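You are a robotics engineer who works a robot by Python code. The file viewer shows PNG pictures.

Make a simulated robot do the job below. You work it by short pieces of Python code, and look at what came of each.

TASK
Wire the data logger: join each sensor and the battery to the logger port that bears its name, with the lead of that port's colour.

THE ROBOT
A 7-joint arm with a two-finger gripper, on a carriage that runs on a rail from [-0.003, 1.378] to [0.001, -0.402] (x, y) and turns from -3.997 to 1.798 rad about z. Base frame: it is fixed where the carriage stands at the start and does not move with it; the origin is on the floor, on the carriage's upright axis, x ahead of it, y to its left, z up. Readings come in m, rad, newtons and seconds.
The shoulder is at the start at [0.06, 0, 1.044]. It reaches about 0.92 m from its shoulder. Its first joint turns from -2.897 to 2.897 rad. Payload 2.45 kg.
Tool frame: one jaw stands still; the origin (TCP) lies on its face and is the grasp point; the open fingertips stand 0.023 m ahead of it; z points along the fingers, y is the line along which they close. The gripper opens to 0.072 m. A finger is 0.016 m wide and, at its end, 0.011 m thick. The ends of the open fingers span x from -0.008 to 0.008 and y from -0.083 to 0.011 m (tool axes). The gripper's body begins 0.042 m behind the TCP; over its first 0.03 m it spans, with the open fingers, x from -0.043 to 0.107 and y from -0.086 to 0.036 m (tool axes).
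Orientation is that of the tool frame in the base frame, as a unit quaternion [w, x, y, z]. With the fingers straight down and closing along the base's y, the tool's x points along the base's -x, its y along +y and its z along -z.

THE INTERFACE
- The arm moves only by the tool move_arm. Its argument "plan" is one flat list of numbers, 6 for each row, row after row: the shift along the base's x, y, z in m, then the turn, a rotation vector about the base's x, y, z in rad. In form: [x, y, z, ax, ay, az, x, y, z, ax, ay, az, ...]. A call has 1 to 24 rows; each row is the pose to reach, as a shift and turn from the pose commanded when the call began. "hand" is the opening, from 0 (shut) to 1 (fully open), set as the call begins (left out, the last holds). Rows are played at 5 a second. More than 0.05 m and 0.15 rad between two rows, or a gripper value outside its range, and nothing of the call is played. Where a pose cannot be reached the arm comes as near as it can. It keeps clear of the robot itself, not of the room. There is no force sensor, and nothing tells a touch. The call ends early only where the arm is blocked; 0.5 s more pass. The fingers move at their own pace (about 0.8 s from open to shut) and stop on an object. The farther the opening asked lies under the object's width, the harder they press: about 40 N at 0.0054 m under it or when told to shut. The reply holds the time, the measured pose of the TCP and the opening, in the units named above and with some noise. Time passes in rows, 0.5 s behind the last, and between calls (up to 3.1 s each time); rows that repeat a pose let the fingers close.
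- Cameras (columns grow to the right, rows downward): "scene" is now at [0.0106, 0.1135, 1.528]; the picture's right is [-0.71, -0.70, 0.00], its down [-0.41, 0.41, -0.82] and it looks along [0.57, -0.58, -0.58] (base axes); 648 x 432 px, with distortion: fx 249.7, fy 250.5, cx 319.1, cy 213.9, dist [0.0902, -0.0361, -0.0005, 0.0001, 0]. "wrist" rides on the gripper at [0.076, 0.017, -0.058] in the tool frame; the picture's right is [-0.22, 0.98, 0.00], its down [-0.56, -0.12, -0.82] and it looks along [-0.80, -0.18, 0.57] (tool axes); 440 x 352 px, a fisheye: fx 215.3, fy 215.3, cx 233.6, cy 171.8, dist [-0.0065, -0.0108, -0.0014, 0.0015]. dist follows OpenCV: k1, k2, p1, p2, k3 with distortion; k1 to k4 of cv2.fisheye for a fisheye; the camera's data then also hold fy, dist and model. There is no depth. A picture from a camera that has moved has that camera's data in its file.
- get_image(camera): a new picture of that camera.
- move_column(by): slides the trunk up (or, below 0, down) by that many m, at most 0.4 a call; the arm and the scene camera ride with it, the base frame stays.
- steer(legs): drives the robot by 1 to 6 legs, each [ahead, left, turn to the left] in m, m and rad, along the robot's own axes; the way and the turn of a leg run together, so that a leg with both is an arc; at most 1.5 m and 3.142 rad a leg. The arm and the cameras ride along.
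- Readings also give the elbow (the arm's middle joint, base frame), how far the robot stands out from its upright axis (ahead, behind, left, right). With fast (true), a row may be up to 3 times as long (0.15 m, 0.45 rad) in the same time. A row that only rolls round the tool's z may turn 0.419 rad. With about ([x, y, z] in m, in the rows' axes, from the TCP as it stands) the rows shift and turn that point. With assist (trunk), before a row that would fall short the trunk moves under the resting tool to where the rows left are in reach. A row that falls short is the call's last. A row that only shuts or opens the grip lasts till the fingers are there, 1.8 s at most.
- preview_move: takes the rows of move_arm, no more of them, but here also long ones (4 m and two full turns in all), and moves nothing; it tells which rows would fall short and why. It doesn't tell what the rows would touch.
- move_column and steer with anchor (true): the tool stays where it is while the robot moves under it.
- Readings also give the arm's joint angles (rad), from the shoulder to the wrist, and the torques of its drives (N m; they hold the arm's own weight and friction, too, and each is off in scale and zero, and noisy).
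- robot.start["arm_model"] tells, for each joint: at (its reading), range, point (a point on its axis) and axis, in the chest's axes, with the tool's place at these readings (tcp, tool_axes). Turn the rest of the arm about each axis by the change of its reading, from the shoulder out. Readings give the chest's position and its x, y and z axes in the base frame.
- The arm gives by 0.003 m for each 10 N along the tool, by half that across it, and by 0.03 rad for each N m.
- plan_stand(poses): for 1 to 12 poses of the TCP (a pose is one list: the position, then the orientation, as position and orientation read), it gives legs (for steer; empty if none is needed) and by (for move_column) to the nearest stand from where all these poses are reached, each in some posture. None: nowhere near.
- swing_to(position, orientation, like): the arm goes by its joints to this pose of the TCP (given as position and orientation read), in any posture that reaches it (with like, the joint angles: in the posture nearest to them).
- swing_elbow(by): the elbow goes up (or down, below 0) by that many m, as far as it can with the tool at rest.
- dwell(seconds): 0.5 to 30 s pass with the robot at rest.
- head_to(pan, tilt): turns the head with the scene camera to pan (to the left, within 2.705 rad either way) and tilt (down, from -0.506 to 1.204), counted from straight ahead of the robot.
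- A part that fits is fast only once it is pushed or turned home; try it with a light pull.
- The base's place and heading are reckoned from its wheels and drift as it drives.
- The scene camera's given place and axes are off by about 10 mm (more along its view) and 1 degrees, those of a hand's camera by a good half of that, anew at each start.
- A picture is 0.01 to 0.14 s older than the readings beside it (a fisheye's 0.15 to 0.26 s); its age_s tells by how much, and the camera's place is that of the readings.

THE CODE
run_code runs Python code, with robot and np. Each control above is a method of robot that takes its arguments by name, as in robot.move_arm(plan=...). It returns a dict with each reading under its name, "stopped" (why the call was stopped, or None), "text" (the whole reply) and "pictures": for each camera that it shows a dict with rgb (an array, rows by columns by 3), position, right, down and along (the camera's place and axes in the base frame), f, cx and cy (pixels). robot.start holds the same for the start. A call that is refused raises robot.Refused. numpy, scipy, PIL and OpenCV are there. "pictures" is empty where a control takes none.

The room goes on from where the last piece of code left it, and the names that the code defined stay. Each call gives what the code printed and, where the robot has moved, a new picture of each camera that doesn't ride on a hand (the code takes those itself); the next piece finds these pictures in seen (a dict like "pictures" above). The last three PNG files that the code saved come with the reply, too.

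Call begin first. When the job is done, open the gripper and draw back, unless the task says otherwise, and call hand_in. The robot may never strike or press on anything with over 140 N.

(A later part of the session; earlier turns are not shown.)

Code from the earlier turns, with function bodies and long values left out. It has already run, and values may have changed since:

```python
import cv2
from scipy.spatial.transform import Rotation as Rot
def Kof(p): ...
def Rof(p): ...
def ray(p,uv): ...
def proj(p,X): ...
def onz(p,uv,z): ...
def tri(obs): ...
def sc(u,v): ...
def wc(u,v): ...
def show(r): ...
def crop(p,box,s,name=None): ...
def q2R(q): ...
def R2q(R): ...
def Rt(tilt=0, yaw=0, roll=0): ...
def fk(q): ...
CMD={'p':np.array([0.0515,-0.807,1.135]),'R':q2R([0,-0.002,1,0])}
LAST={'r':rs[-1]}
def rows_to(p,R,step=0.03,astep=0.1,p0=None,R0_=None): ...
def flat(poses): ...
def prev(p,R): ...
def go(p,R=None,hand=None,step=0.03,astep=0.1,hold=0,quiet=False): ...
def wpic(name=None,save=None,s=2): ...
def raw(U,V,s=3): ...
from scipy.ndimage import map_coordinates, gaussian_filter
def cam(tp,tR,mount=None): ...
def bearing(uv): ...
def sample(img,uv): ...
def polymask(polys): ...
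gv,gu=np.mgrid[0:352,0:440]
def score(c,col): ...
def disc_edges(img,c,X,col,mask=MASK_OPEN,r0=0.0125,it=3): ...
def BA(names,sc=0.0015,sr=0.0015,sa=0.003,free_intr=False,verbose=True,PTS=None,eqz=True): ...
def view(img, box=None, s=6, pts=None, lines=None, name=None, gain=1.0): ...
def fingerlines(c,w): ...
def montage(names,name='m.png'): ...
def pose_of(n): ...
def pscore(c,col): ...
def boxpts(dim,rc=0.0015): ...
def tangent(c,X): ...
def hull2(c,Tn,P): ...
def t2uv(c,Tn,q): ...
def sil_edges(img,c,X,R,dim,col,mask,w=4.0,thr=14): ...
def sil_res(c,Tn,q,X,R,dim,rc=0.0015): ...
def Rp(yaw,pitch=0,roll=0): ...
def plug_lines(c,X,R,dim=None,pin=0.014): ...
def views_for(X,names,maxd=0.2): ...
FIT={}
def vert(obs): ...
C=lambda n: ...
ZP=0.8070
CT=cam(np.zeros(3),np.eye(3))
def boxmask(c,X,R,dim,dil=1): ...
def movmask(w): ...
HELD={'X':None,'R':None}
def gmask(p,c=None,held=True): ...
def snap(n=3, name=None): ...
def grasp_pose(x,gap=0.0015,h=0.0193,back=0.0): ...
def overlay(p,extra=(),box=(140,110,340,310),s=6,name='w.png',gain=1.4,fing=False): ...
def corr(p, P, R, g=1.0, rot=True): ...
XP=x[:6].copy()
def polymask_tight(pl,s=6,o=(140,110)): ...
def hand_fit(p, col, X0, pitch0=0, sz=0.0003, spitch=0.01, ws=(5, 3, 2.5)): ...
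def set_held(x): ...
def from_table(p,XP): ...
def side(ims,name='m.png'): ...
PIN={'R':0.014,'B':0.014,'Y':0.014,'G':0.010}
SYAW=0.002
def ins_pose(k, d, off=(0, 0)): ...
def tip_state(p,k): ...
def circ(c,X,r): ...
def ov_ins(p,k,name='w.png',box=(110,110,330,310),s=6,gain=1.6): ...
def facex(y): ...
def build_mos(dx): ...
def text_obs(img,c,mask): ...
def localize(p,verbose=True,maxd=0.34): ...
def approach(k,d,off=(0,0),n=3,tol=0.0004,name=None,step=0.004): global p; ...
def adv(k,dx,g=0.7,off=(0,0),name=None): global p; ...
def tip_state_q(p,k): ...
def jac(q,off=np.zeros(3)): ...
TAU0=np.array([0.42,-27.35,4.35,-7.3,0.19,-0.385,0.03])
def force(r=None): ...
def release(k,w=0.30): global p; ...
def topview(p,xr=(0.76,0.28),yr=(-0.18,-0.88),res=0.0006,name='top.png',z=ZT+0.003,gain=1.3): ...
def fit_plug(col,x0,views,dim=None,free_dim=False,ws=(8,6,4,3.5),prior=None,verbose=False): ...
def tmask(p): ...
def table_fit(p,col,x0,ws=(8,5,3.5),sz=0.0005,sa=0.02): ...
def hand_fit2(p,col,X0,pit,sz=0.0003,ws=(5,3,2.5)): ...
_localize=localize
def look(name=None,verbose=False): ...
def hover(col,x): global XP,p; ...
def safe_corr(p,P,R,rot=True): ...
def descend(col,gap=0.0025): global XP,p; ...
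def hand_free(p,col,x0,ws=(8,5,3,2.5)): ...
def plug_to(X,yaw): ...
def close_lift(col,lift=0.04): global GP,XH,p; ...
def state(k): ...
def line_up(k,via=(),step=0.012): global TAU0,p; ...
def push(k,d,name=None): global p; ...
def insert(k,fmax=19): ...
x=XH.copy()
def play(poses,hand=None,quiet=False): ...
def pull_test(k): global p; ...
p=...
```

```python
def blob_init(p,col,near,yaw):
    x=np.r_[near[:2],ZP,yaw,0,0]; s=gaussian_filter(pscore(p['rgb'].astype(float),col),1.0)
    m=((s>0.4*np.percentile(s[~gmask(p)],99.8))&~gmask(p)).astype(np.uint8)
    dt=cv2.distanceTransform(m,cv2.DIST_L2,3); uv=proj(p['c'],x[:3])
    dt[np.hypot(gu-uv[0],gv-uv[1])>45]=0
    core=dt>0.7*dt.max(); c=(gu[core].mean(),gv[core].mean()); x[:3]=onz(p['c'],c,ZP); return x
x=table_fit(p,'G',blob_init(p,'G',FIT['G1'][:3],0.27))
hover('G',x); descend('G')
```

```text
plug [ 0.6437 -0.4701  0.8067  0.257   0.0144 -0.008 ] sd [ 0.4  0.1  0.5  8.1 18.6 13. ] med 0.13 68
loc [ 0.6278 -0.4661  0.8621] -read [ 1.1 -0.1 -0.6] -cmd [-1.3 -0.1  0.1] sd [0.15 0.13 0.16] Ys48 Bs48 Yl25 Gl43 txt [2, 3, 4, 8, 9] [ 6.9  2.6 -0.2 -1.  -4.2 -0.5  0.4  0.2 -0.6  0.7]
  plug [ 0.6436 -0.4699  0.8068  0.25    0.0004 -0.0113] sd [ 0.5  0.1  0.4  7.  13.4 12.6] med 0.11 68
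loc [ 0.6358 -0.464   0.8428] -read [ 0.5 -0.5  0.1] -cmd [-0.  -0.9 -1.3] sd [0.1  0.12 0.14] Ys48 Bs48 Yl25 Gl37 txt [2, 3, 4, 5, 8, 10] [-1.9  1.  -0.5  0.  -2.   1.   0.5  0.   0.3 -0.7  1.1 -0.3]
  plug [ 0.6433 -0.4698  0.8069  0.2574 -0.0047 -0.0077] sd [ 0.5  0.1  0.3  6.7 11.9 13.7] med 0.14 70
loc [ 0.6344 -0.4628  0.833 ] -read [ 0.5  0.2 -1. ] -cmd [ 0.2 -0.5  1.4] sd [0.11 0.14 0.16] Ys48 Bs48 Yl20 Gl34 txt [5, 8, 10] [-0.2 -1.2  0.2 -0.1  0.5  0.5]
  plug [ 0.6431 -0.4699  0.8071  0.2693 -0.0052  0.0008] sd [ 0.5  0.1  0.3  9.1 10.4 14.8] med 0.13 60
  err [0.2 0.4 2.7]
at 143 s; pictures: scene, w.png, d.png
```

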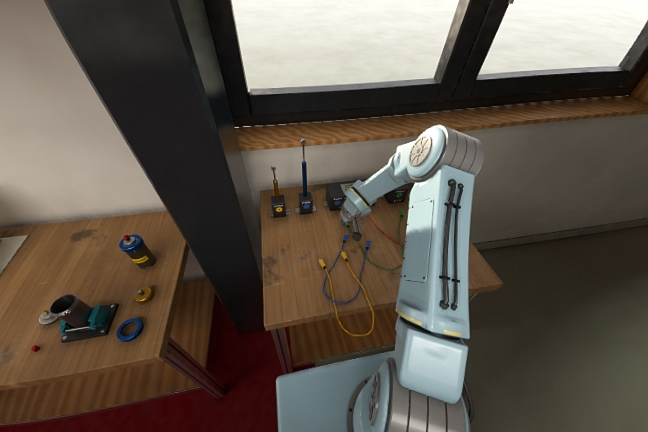

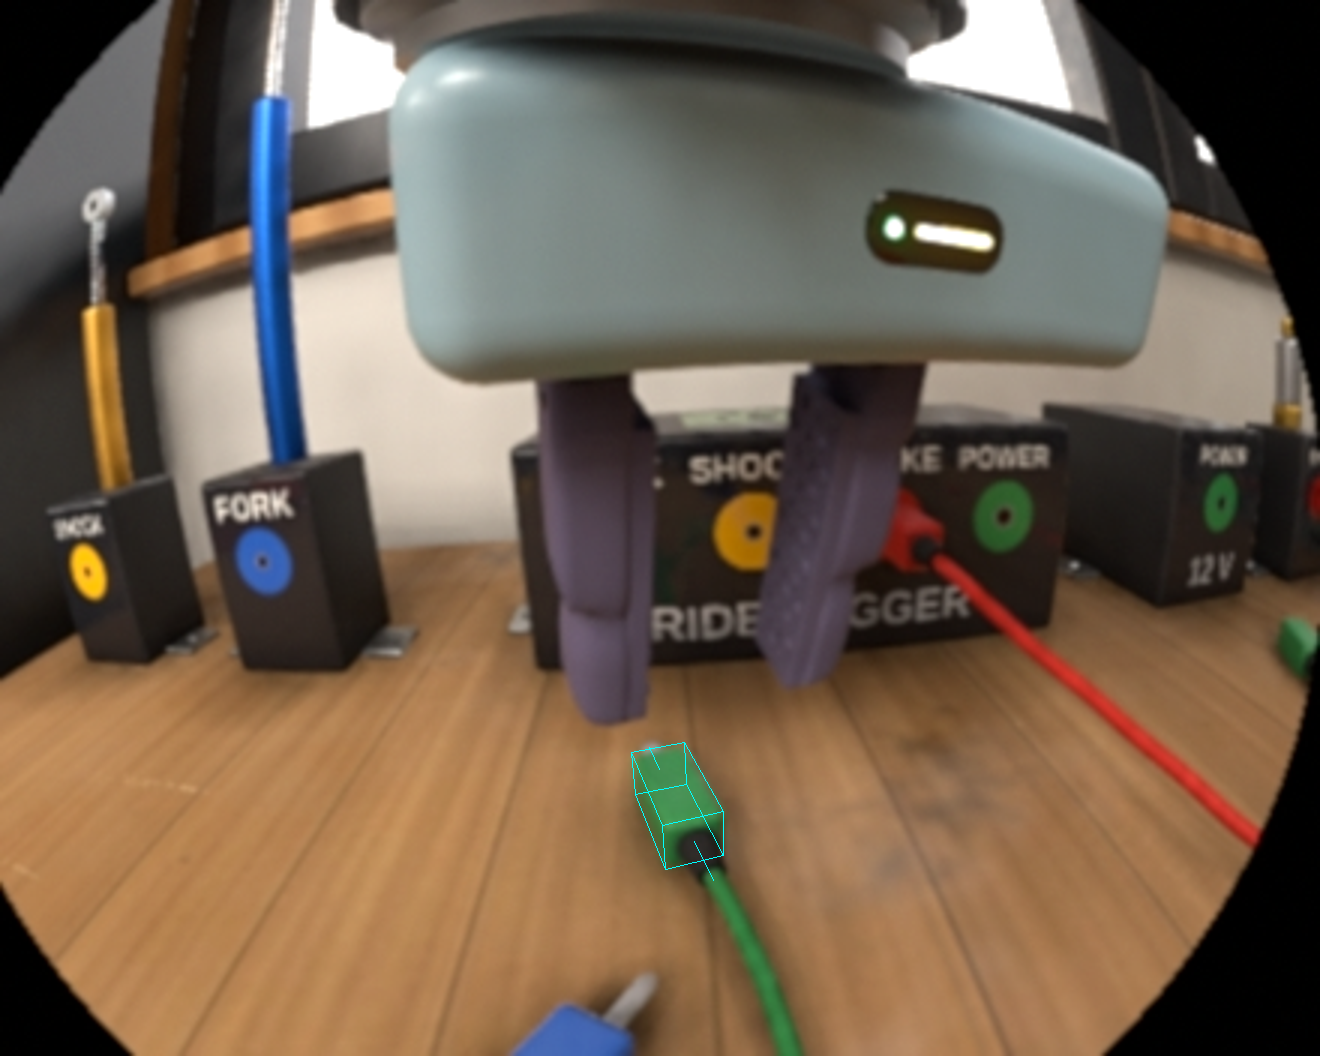

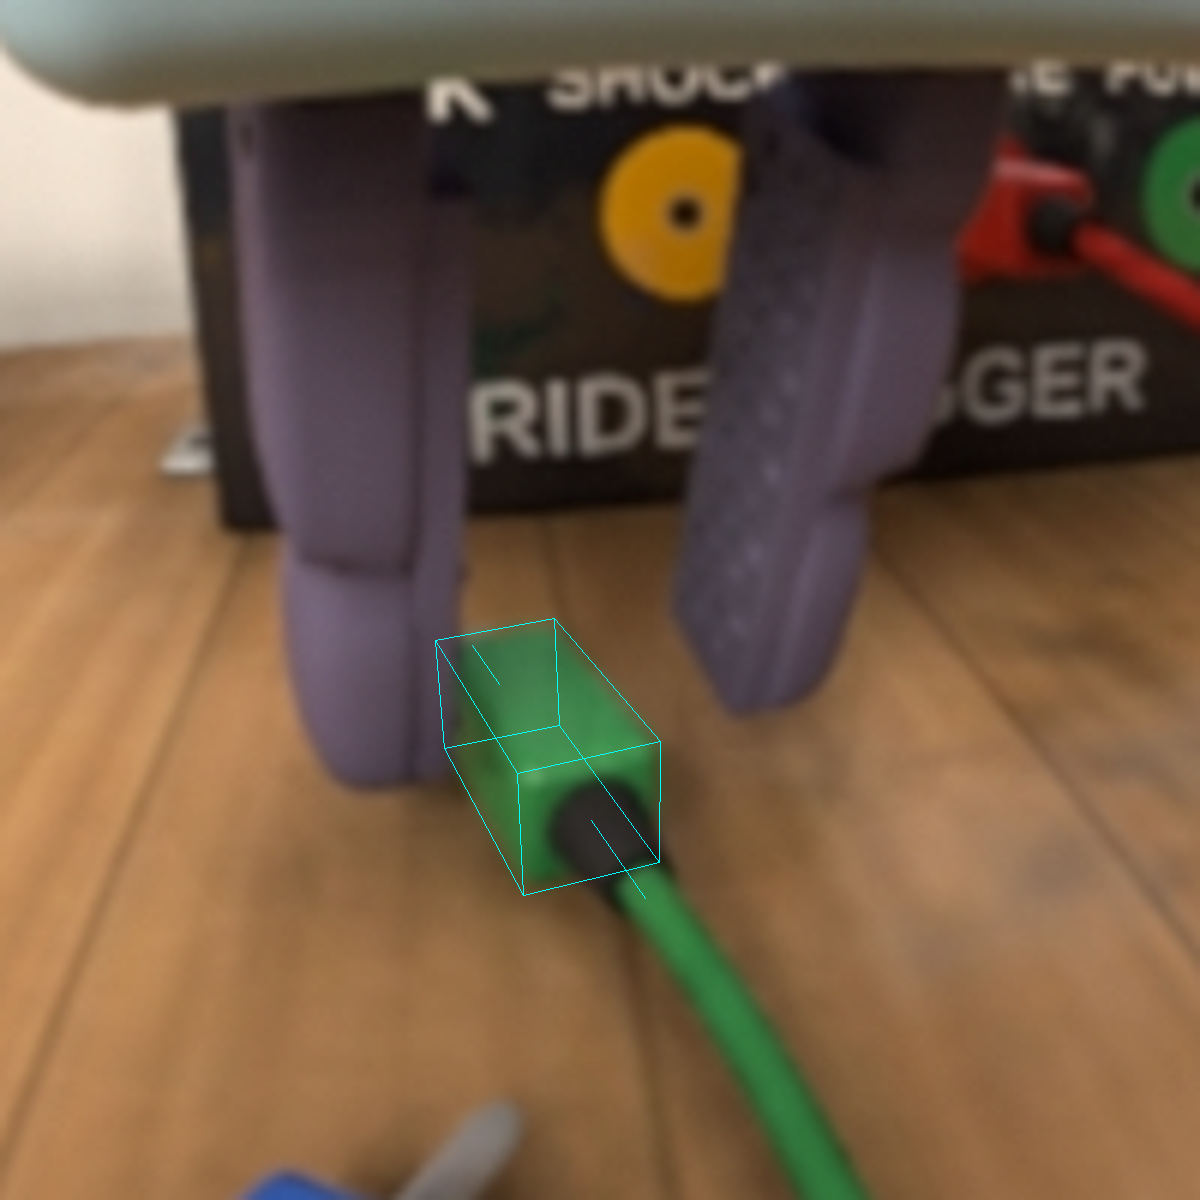

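```python
def settle_low():
    global p
    P_,R_=grasp_pose(XP,gap=0.0012)
    for i in range(6):
        e=P_-p['tp']
        if abs(e[2])<0.0006 and np.abs(e[:2]).max()<0.001: break
        d=e.copy()
        if e[2]<-0.003: d[2]=e[2]+0.002
        else: d*=0.85
        go(CMD['p']+d,step=0.002,hold=2,quiet=True); p=look(); print('  err',np.round((p['tp']-P_)*1000,1))
def close_lift(col,lift=0.04):
    global p,XH,GP
    settle_low()
    r=play([(CMD['p'],CMD['R'])]*8,hand=0.0,quiet=True); print('  width',r['gripper_width'],r['joint torques'])
    LAST['r']=robot.dwell(seconds=1.0)
    p=look(verbose=True); GP=p
    X0,pit=from_table(p,XP); print('  from table',np.round(X0*1000,2),round(pit,3),'w',LAST['r']['gripper_width'])
    X0[2]+=0.0006
    XH=hand_fit2(p,col,X0,pit); set_held(XH); HELD['col']=col; HELD['X0']=X0; HELD['pit']=pit
    hand_free(p,col,XH,ws=(3,2.5))
    hl=[(l,'cyan') for l in plug_lines(CT,HELD['X'],HELD['R'],pin=PIN[col])]
    I1=view(p['rgb'],(195,190,265,265),9,lines=hl,gain=1.5)
    go(CMD['p']+[0,0,0.006],step=0.0015,hold=2,quiet=True)
    p=look(); hand_free(p,col,XH)
    go(CMD['p']+[0,0,lift-0.006],step=0.005,hold=3,quiet=True)
    p=look(); hand_free(p,col,XH); print('  w',LAST['r']['gripper_width'])
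    side([I1,view(p['rgb'],(195,190,265,265),9,lines=hl,gain=1.5)],'g.png')
close_lift('G',lift=0.06)
```

```text
err [-0.3  1.  -0.6]
  err [ 0.4 -0.5  0.7]
  err [-0.3  1.3  0.6]
  err [-0.7 -1.4 -0.4]
  err [-0.3  1.3 -0.6]
  err [ 0.4 -0.4 -0.4]
  width 0.0117 [0.3, -21.6, 3.68, -5.72, 0.13, -0.29, 0.0]
loc [ 0.6345 -0.4645  0.8258] -read [ 0.7  0.6 -0.1] -cmd [-1.   1.  -1.3] sd [0.13 0.15 0.15] Ys48 Bs48 Gl21 txt [8, 9, 10] [-0.2 -0.2 -0.2  0.3  0.5  0. ]
  from table [  7.1   -6.   -18.75] 0.0 w 0.0117
  hand fit mm [  6.67  -5.85 -18.34] ypr [-0.    -0.003 -0.002] med 0.17 50
  free fit mm [  6.93  -5.92 -18.47] ypr [-0.    -0.007 -0.01 ] sd [ 0.5  0.2  0.3  7.3 11.6 15.4] med 0.15 46
  free fit mm [  6.96  -5.95 -18.44] ypr [ 0.001 -0.016 -0.011] sd [ 0.5  0.2  0.3  7.3 11.6 15.5] med 0.14 48
  free fit mm [  6.67  -5.83 -18.16] ypr [-0.005 -0.038  0.002] sd [ 0.5  0.2  0.3  7.  12.  15.2] med 0.12 47
  w 0.0117
at 156 s; pictures: scene, g.png
```

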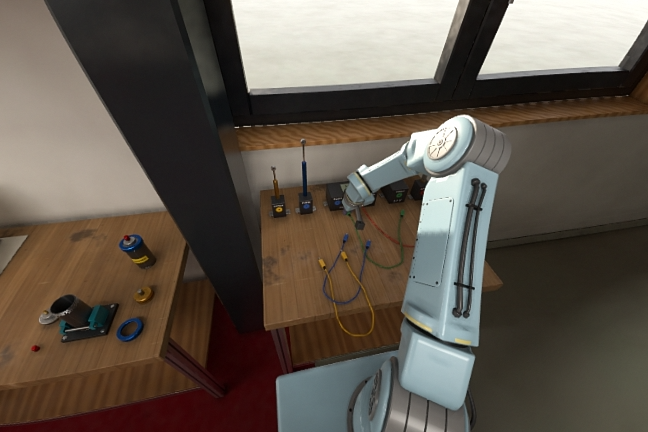

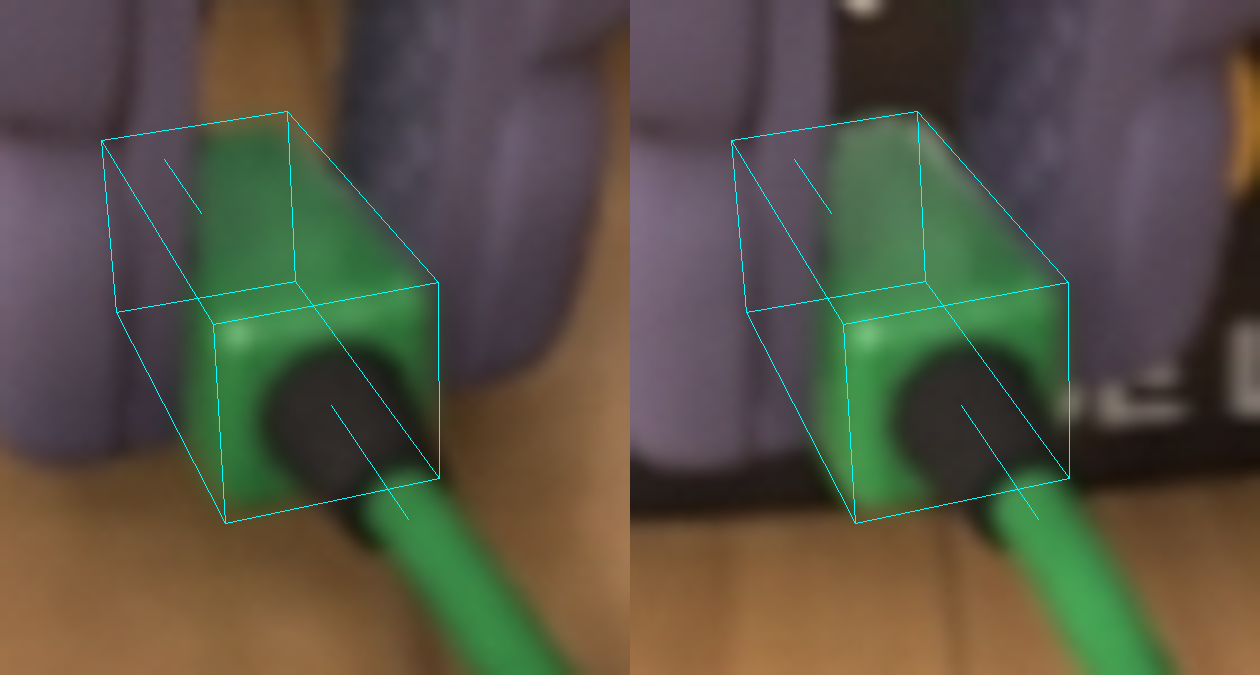

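```python
def along_axis(n,UV,x):
    o,d=ray(C(n),raw(*UV)); a=Rp(x[3])[:,0]; t=np.linalg.lstsq(np.c_[a,-d],o-x[:3],rcond=None)[0]; return t[0]-0.0135
print('green pin',along_axis('a7',(714,822),FIT['G1']),along_axis('a7',(866,628),FIT['G2']),'red pin',along_axis('a1',(983,648),FIT['R1']),along_axis('a2',(678,790),FIT['R1']))
x=XH.copy(); x[0]+=0.0004; set_held(x)
P1,R1=ins_pose('Gl',0.03); P1[2]=CMD['p'][2]
P2,_=ins_pose('Gl',0.018); P2[2]=CMD['p'][2]-0.005
line_up('Gl',via=[(P1,R1),(P2,R1)])
```

```text
green pin 0.009864433590394446 0.010670853627732365 red pin 0.01289557257716997 0.013925242001565629
loc [ 0.6716 -0.5794  0.8636] -read [-0.4  0.5  0.1] -cmd [-1.2  1.1 -0.2] sd [0.08 0.09 0.09] Bl48 Yl48 Gs48 txt [2, 3, 4, 5, 6, 8, 9, 10] [ 1.  -0.4 -0.1  0.3 -0.6  0.2  0.5  1.1 -1.3 -0.6  0.1 -0.4 -0.1 -0.  -0.3  0.1]
tip [-19.22   1.11  -0.24] lag [ 1.2 -1.1  0.2] ypr [ 0.001  0.001 -0.002] w 0.0117
  free fit mm [  6.25  -5.8  -18.06] ypr [-0.008 -0.02   0.   ] sd [ 0.5  0.2  0.3  7.5 13.4 15.5] med 0.14 43
tip [-7.09 -1.3   0.2 ] lag [1.3 0.1 0. ] ypr [-0.001  0.    -0.001] w 0.0117
tip [-1.18  0.12 -0.92] lag [0.5 0.  0.9] ypr [ 0.     0.001 -0.001] w 0.0117
tip [-2.26 -0.02 -1.12] lag [0.9 0.  1.9] ypr [ 0.     0.    -0.001] w 0.0117
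tip [-2.33 -0.17 -0.06] lag [1.1 0.2 1.7] ypr [ 0.     0.001 -0.002] w 0.0117
loc [ 0.6885 -0.5806  0.8638] -read [ 0.6 -0.6 -0.8] -cmd [-1.1 -0.2 -1.7] sd [0.07 0.08 0.06] Bl48 Yl48 Gs48 txt [2, 3, 4, 5, 6, 8, 9, 10, 11] [ 1.  -0.2 -0.1  0.3 -0.6  0.3  0.5  0.9 -1.3 -0.9 -0.  -0.5 -0.3  0.   0.2  0.  -0.2  0. ]
at 164 s; pictures: scene, w.png
```

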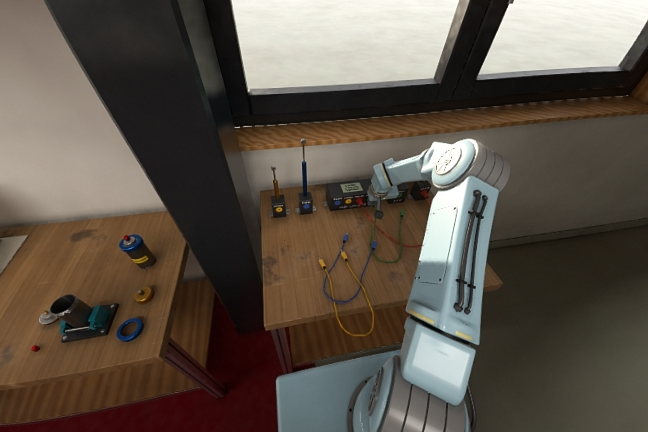

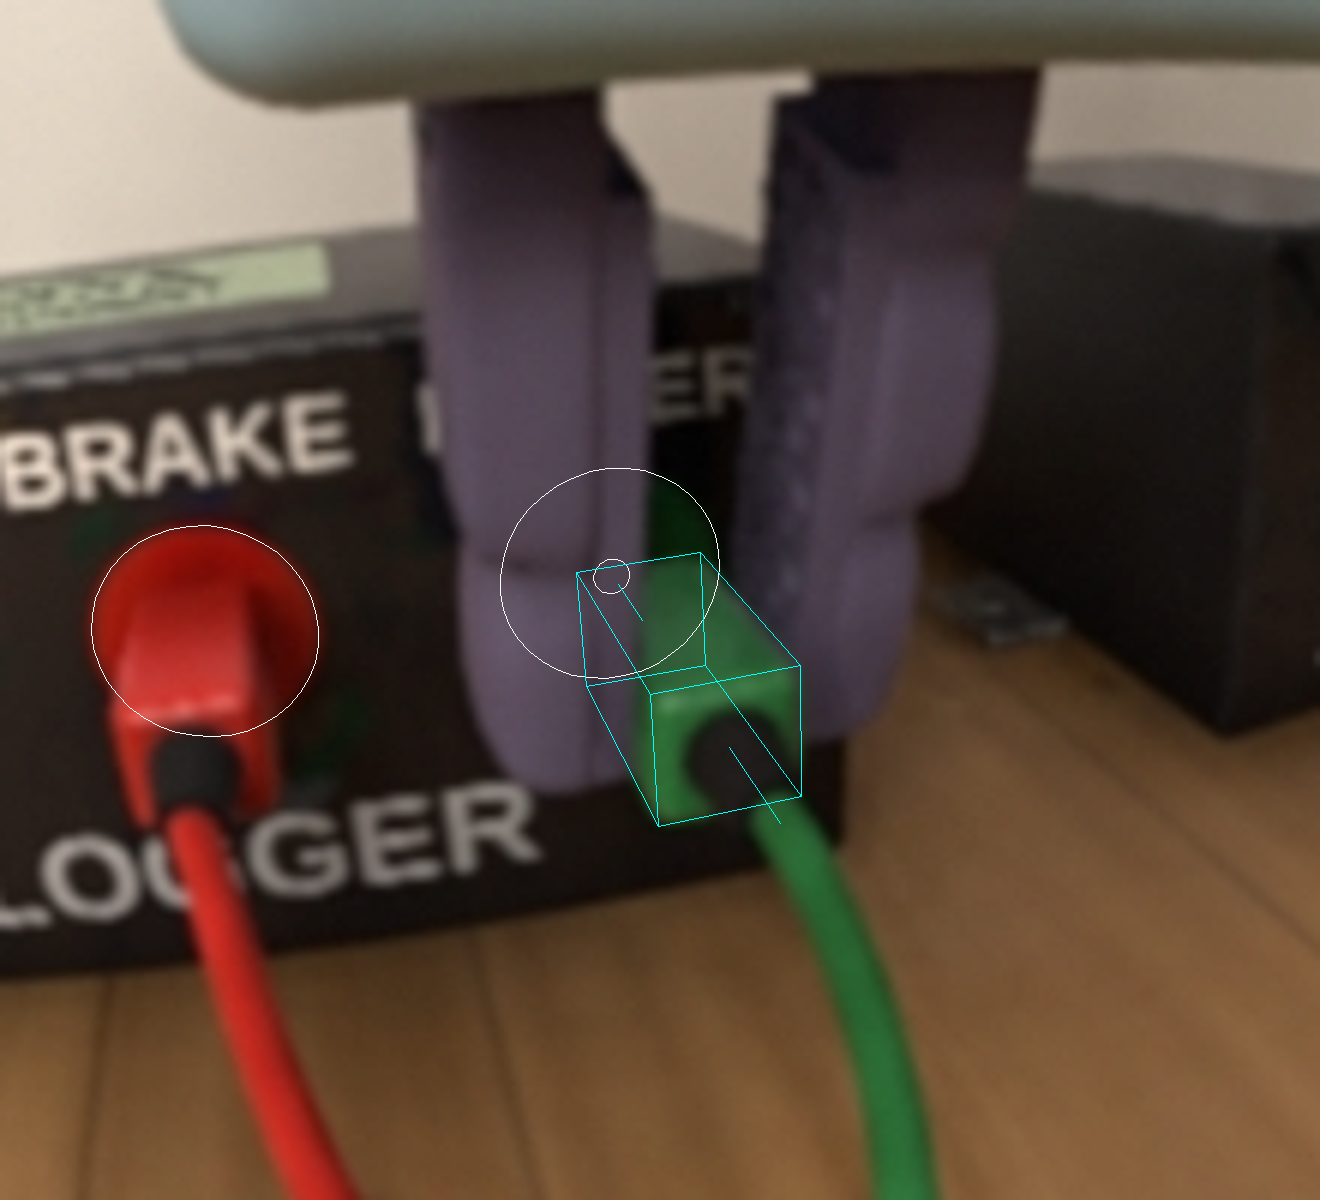

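```python
def insert(k,fmax=17,off=np.array([0.0001,-0.0004])):
    e=tip_state_q(p,k); L=PIN[HELD['col']]; hist=[]
    for i in range(22):
        lat=-0.6*(e[1:]-off) if e[0]<0.0005 else (0,0)
        e,F=push(k,[0.0018 if e[0]<L-0.002 else 0.0013,*lat])
        if e[0]<0.003 and F[0]>10: print('BLOCKED at the mouth'); ov_ins(p,k); return False
        if F[0]>fmax or (CMD['p']-p['tp'])[0]>0.009: break
    ov_ins(p,k); return e[0]>L-0.002
print(insert('Gl'))
```

```text
tip [-0.05  0.78  0.28] lag [ 0.7 -0.6  1.1] F [ 1.2  1.1 -0.5] ypr [-0.     0.001 -0.002] w 0.0117
tip [2.02 0.15 0.22] lag [ 0.4 -0.4  0.7] F [ 1.9 -0.3 -0. ] ypr [ 0.     0.002 -0.001] w 0.0117
tip [2.85 0.16 0.2 ] lag [ 1.3 -0.4  0.7] F [ 4.3 -0.7 -1.4] ypr [-0.001  0.003 -0.001] w 0.0117
tip [3.98 0.15 0.22] lag [ 2.  -0.4  0.7] F [ 6.  -1.  -0.3] ypr [-0.001  0.005 -0.   ] w 0.0117
tip [4.82 0.14 0.21] lag [ 2.9 -0.3  0.6] F [ 8.1 -1.6 -0.2] ypr [0.    0.008 0.   ] w 0.0117
tip [6.61 0.1  0.22] lag [ 2.9 -0.3  0.7] F [ 8.4 -2.1 -1.5] ypr [0.001 0.005 0.   ] w 0.0117
tip [8.34 0.14 0.2 ] lag [ 2.9 -0.4  0.6] F [ 8.5 -0.5  0. ] ypr [-0.002  0.008 -0.001] w 0.0117
tip [9.39 0.12 0.2 ] lag [ 3.2 -0.4  0.6] F [ 8.6 -0.4 -0.1] ypr [-0.002  0.008 -0.001] w 0.0117
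tip [9.6 0.1 0.2] lag [ 4.2 -0.4  0.5] F [11.5 -2.5 -0. ] ypr [-0.002  0.009  0.001] w 0.0117
tip [9.61 0.1  0.18] lag [ 5.5 -0.4  0.5] F [14.9 -1.4 -0.5] ypr [-0.003  0.012  0.001] w 0.0117
tip [9.61 0.09 0.17] lag [ 6.8 -0.4  0.5] F [15.2 -1.4 -0.5] ypr [-0.004  0.012  0.001] w 0.0117
tip [9.62 0.08 0.15] lag [ 8.  -0.4  0.4] F [21.1 -0.9 -1.3] ypr [-0.005  0.016  0.001] w 0.0117
True
at 174 s; pictures: scene, w.png
```

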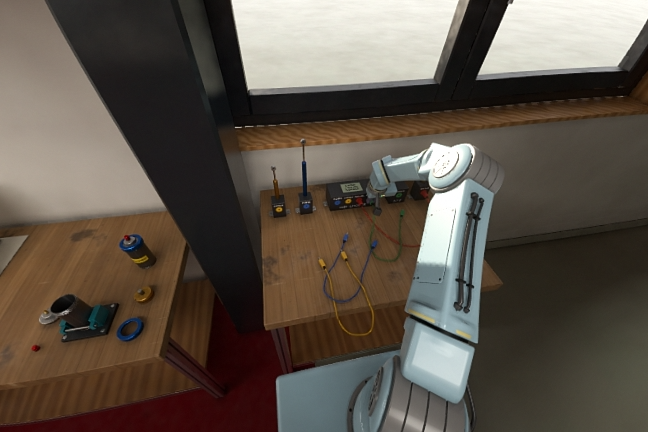

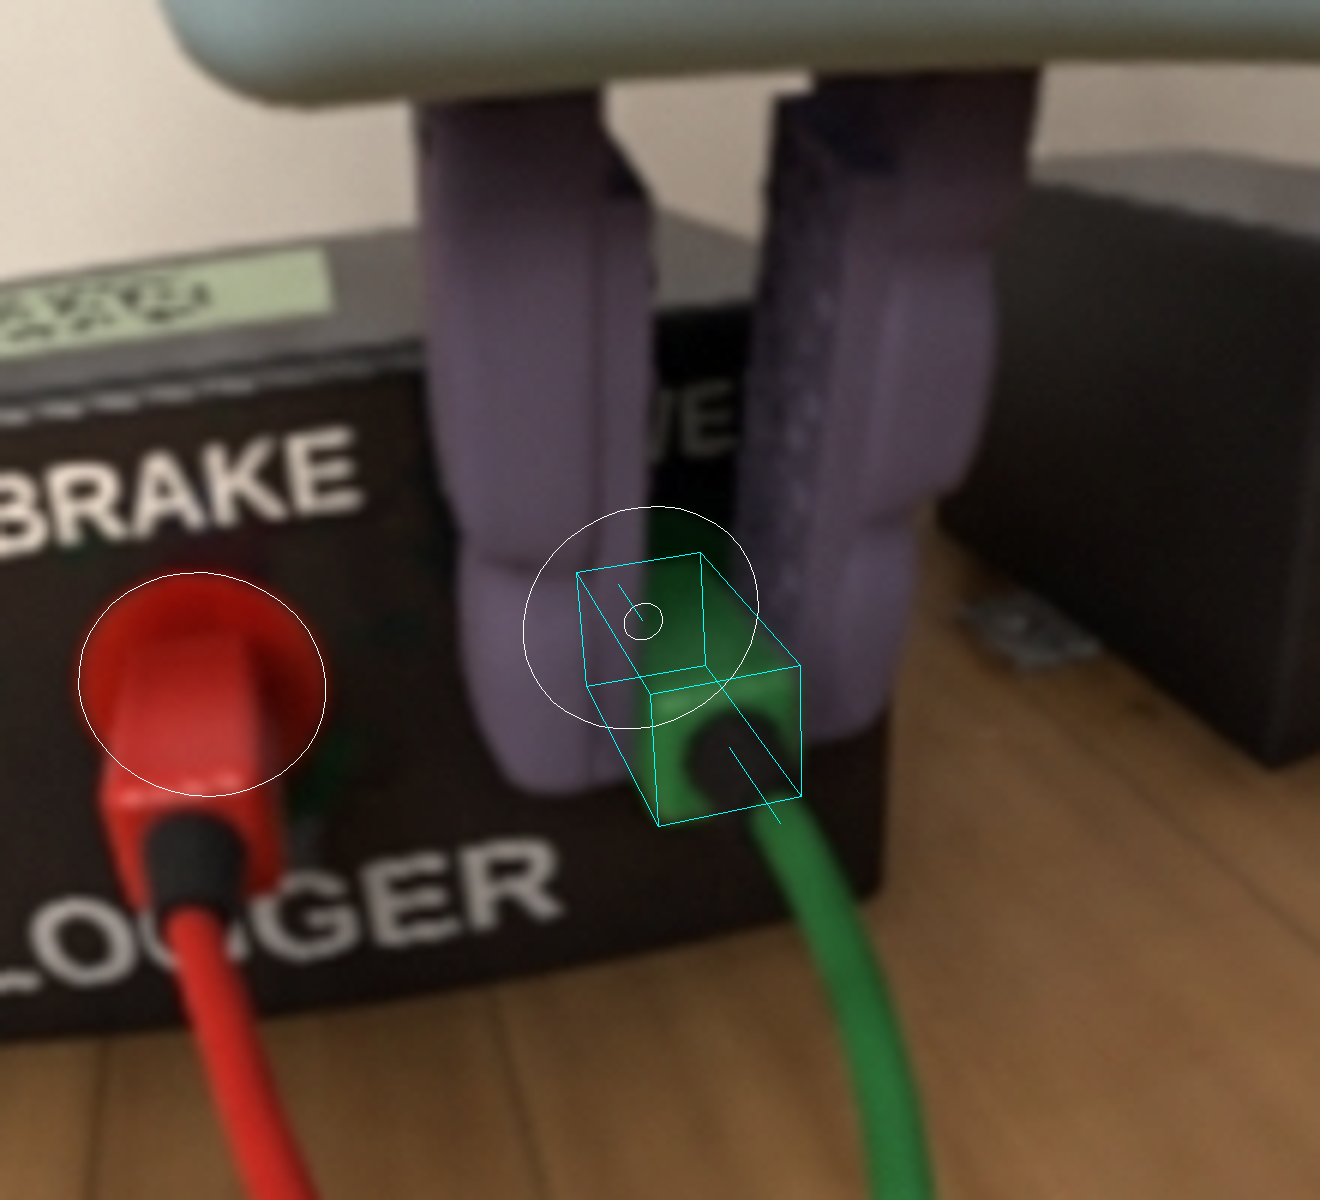

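```python
if pull_test('Gl'):
    release('Gl')
    go([0.62,-0.55,0.93],Rt(10,0),step=0.02,quiet=True)
    go([0.46,-0.50,0.96],Rt(-20,0),step=0.025,hold=3)
    p=look(name='o2',verbose=True); topview(p,xr=(0.76,0.24)); view(p['rgb'],None,3,name='w.png',gain=1.1)
```

```text
tip [9.62 0.12 0.22] lag [ 2.2 -0.4  0.7] F [ 5.3 -1.4  0.8] ypr [-0.001  0.004 -0.001] w 0.0117
tip [9.61 0.1  0.24] lag [ 1.1 -0.3  0.7] F [ 3. -1.  1.] ypr [ 0.     0.002 -0.001] w 0.0117
tip [9.62 0.13 0.25] lag [-0.1 -0.3  0.8] F [-0.8 -2.2 -0.4] ypr [ 0.001 -0.001 -0.001] w 0.0117
tip [9.59 0.11 0.27] lag [-1.1 -0.3  0.9] F [-6.7 -1.4  2. ] ypr [ 0.002 -0.005 -0.001] w 0.0117
held the pull: True
tip [9.57 0.12 0.24] lag [ 2.3 -0.3  0.7] F [ 1.8 -0.9  0.4] ypr [ 0.     0.002 -0.001] w 0.0117
pos [0.4582, -0.499, 0.9568] err mm [-1.8  1.  -3.2] ang [-0.003 -0.001  0.005] w 0.0215 q [0.681, 0.648, 0.632, 1.95, -0.803, 1.253, -0.127]
loc [ 0.4582 -0.499   0.9568] -read [0. 0. 0.] -cmd [-1.8  1.  -3.2] sd [0.8 0.8 0.8]  txt []
at 185 s; pictures: scene, top.png, w.png
```

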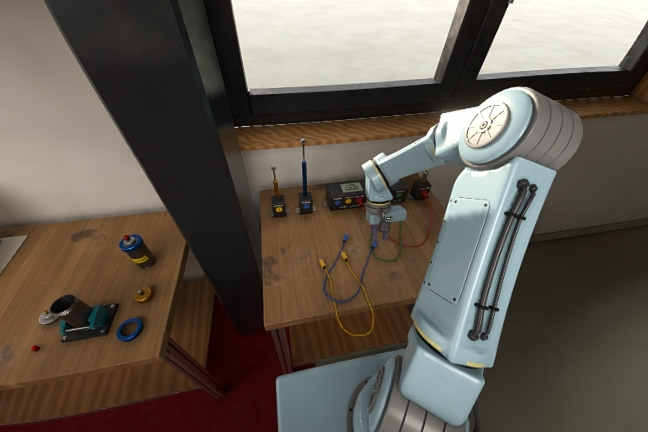

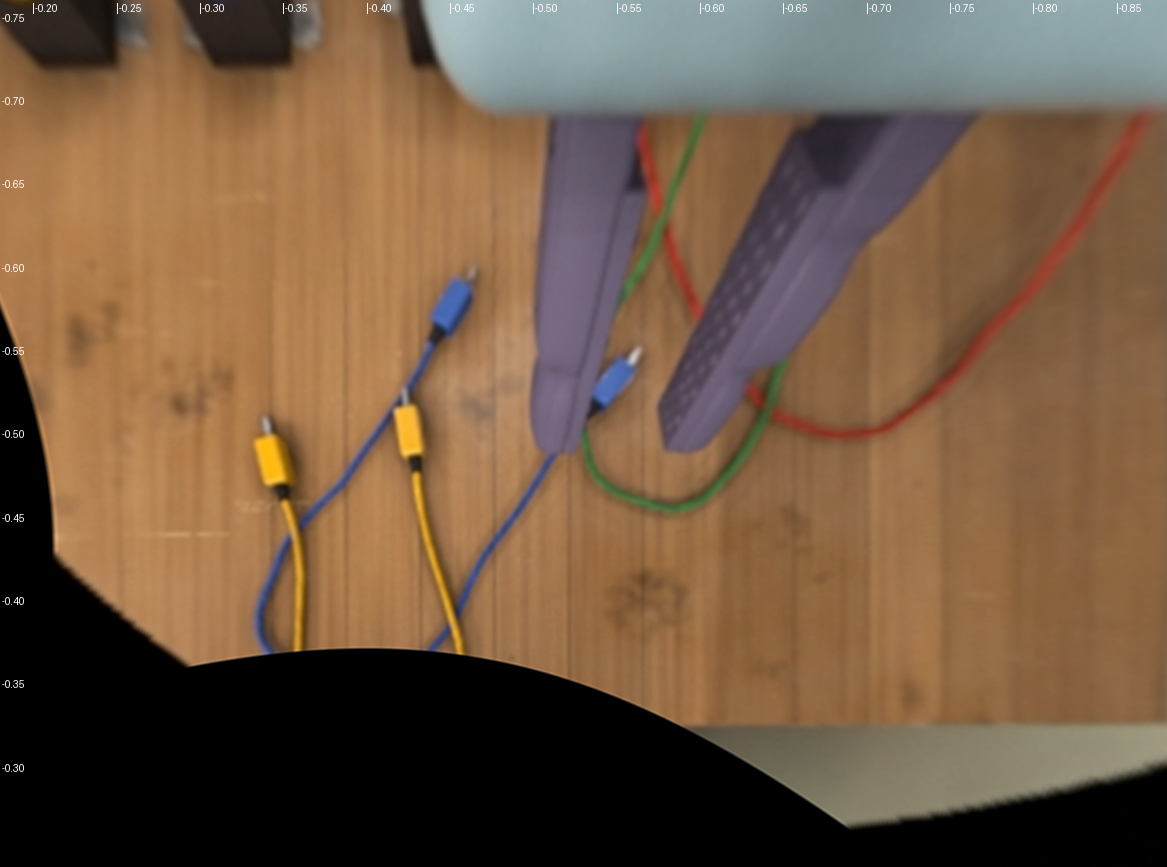

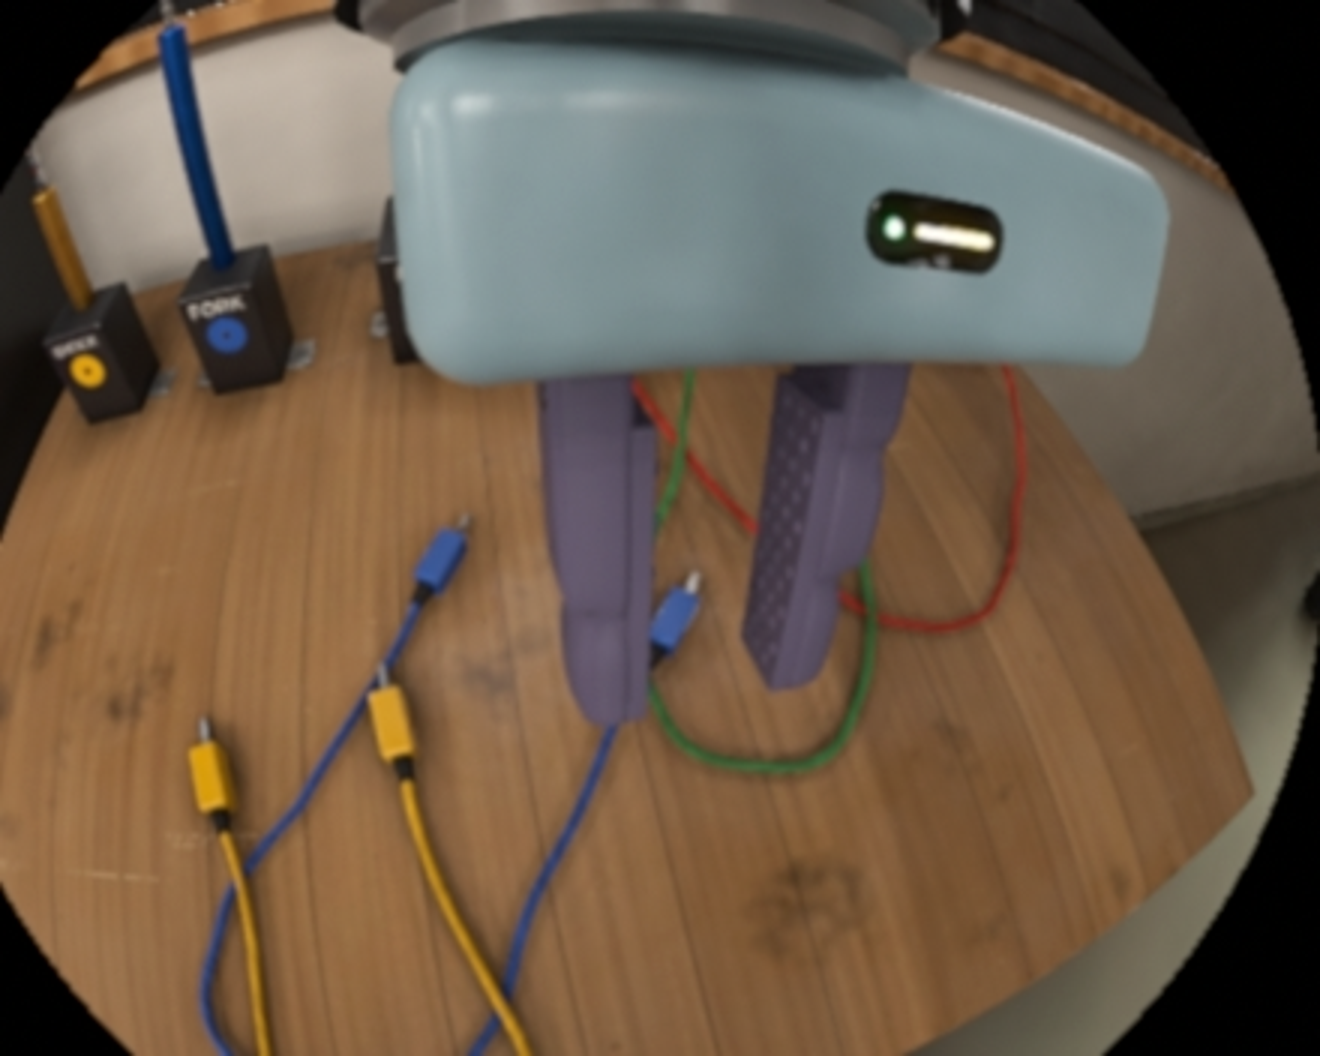

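```python
P_=[0.40,-0.41,0.90]; R_=Rt(-25,0); print(prev(P_,R_))
go(P_,R_,step=0.02,hold=3)
p=look(name='o3'); view(p['rgb'],None,3,name='w.png',gain=1.1)
```

```text
every row is in reach
pos [0.3974, -0.4092, 0.8988] err mm [-2.6  0.8 -1.2] ang [-0.003 -0.003  0.005] w 0.0215 q [0.51, 0.709, 0.616, 2.171, -0.745, 1.03, 0.194]
at 187 s; pictures: scene, w.png
```

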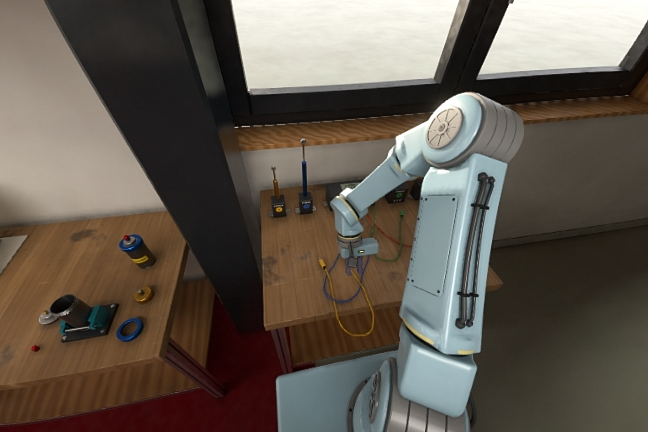

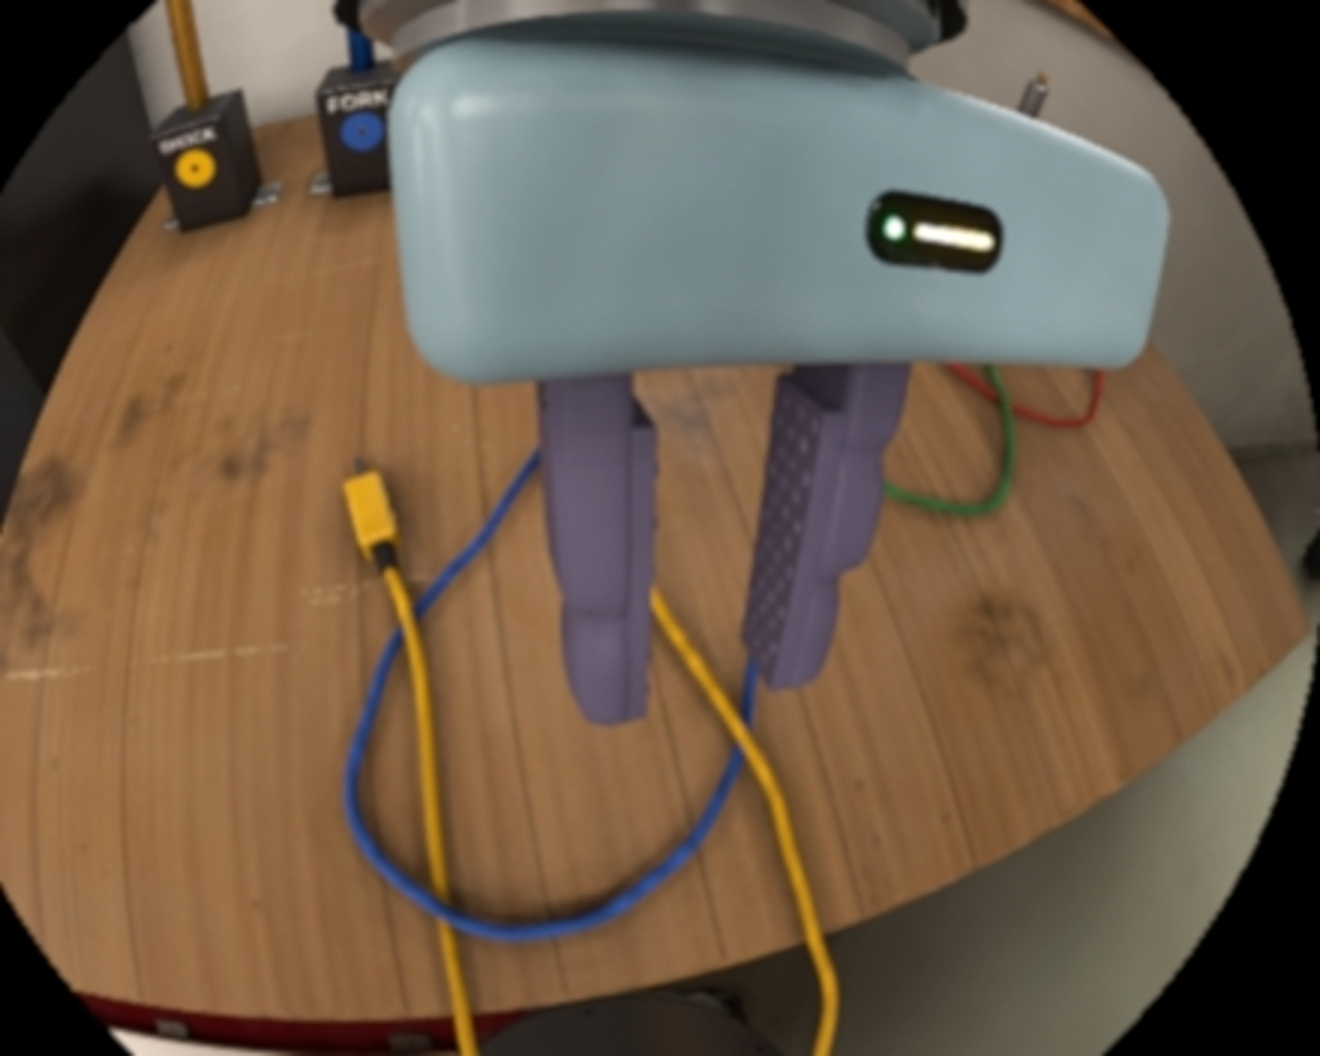

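```python
def look(name=None,verbose=False):
    for i in range(3):
        q=_localize(snap(name=name),verbose,maxd=0.34 if CMD['p'][0]>0.6 else 0.46)
        d=q['tp']-np.array(q['r_position'])
        if np.abs(d).max()<0.0024: break
        print('  (picture and reading differ',np.round(d*1000,1),'; waiting)'); LAST['r']=robot.dwell(seconds=0.6)
    return q
XY1=table_fit(p,'Y',blob_init(p,'Y',[0.481,-0.348],0.25))
P_,R_=grasp_pose(XY1,h=0.055); print(prev(P_,R_))
go([0.46,-0.35,0.91],R_,step=0.02,quiet=True)
hover('Y',XY1); print(LAST['r']['joint angles'])
```

```text
plug [ 0.4853 -0.344   0.8067  0.2771  0.0081 -0.0002] sd [ 0.4  0.2  0.5 15.9 19.9 18.9] med 0.45 54
every row is in reach
loc [ 0.4688 -0.3429  0.8609] -read [-0.   0.2  0.1] -cmd [-1.9 -2.8 -1.1] sd [0.76 0.48 0.44] Ys48 txt [] 
  plug [ 0.4825 -0.3465  0.806   0.2379  0.0235 -0.0399] sd [ 0.5  0.1  0.4  7.1 13.5 13.3] med 0.32 67
[-0.379, 0.661, -0.335, 2.382, -0.723, -0.384, 0.808]
at 191 s; pictures: scene, w.png
```

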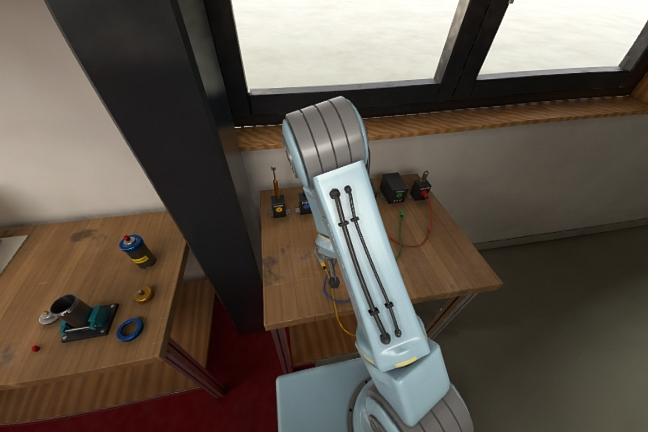

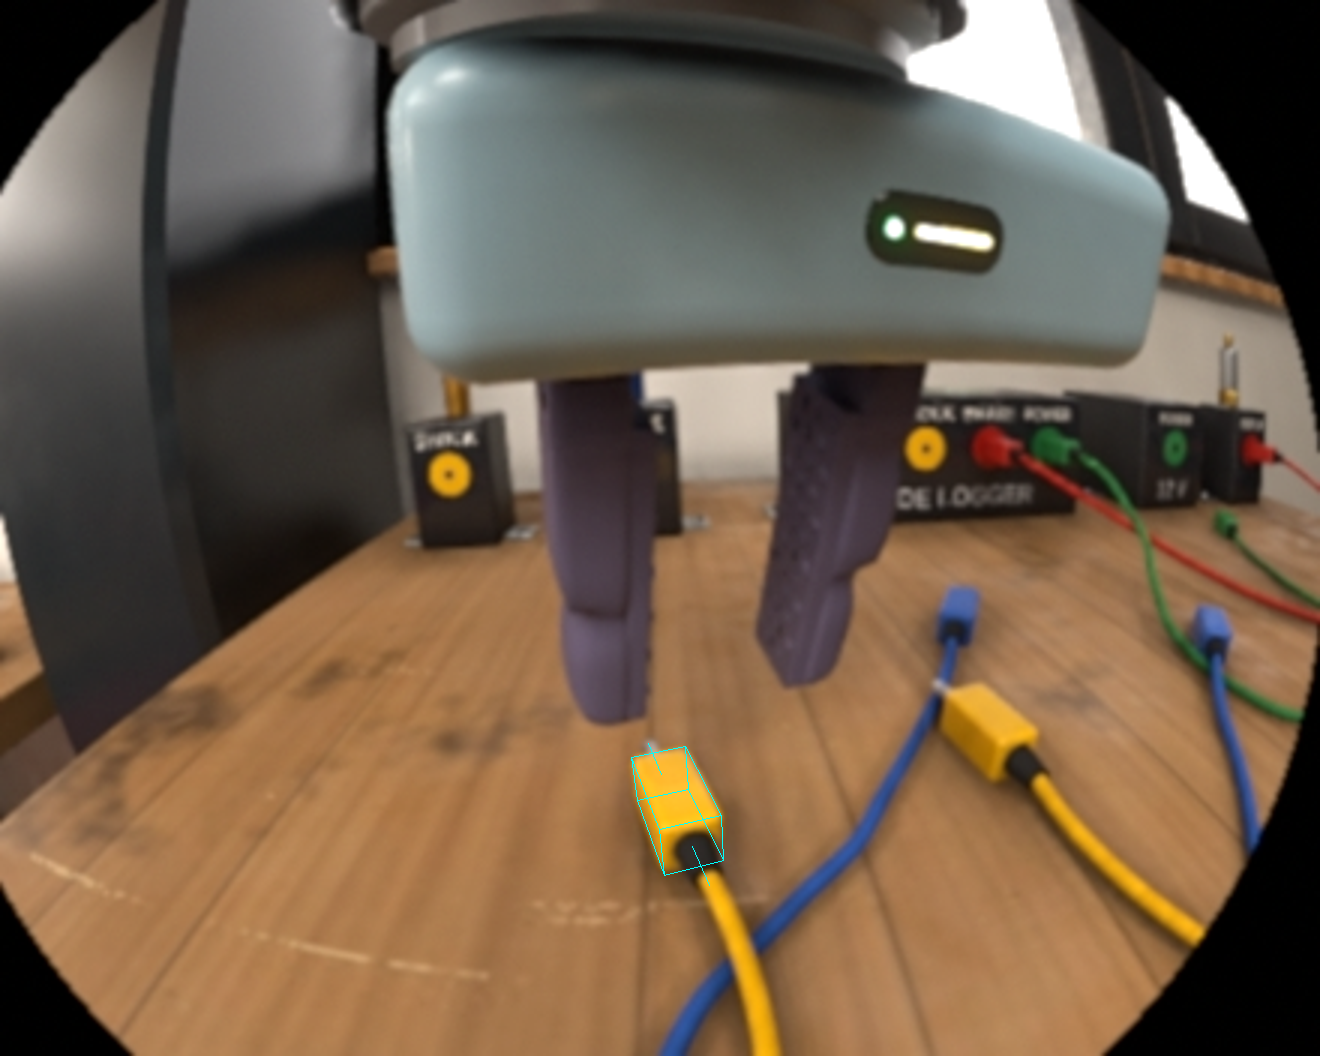

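```python
descend('Y'); print(LAST['r']['joint angles'],LAST['r']['elbow'])
xx=table_fit(p,'Y',XP,ws=(4,3),sz=0.002,sa=0.2)
```

```text
loc [ 0.474  -0.3387  0.8445] -read [-0.3  0.9 -0.7] -cmd [-1.5 -1.8 -0.9] sd [0.79 0.52 0.45] Ys48 txt [] 
  plug [ 0.4831 -0.3471  0.8059  0.2607  0.0102 -0.0208] sd [ 0.5  0.1  0.4  7.1 11.4 13.6] med 0.2 70
loc [ 0.4758 -0.3394  0.8294] -read [ 0.  -0.2  0.2] -cmd [ 0.3 -0.7 -1.9] sd [0.76 0.47 0.42] Ys48 txt [] 
  plug [ 0.4837 -0.3457  0.8056  0.274   0.0143 -0.0226] sd [ 0.6  0.1  0.3  9.5 10.2 15.1] med 0.21 58
  err [ 1.8  1.1 -0.9]
[-0.398, 0.764, -0.351, 2.353, -0.614, -0.466, 0.794] [0.35, -0.2885, 1.3135]
  plug [ 0.4851 -0.3458  0.8048  0.279   0.0042 -0.0223] sd [ 0.9  0.1  0.5 11.1 16.2 27.2] med 0.17 57
at 194 s; pictures: scene, d.png
```

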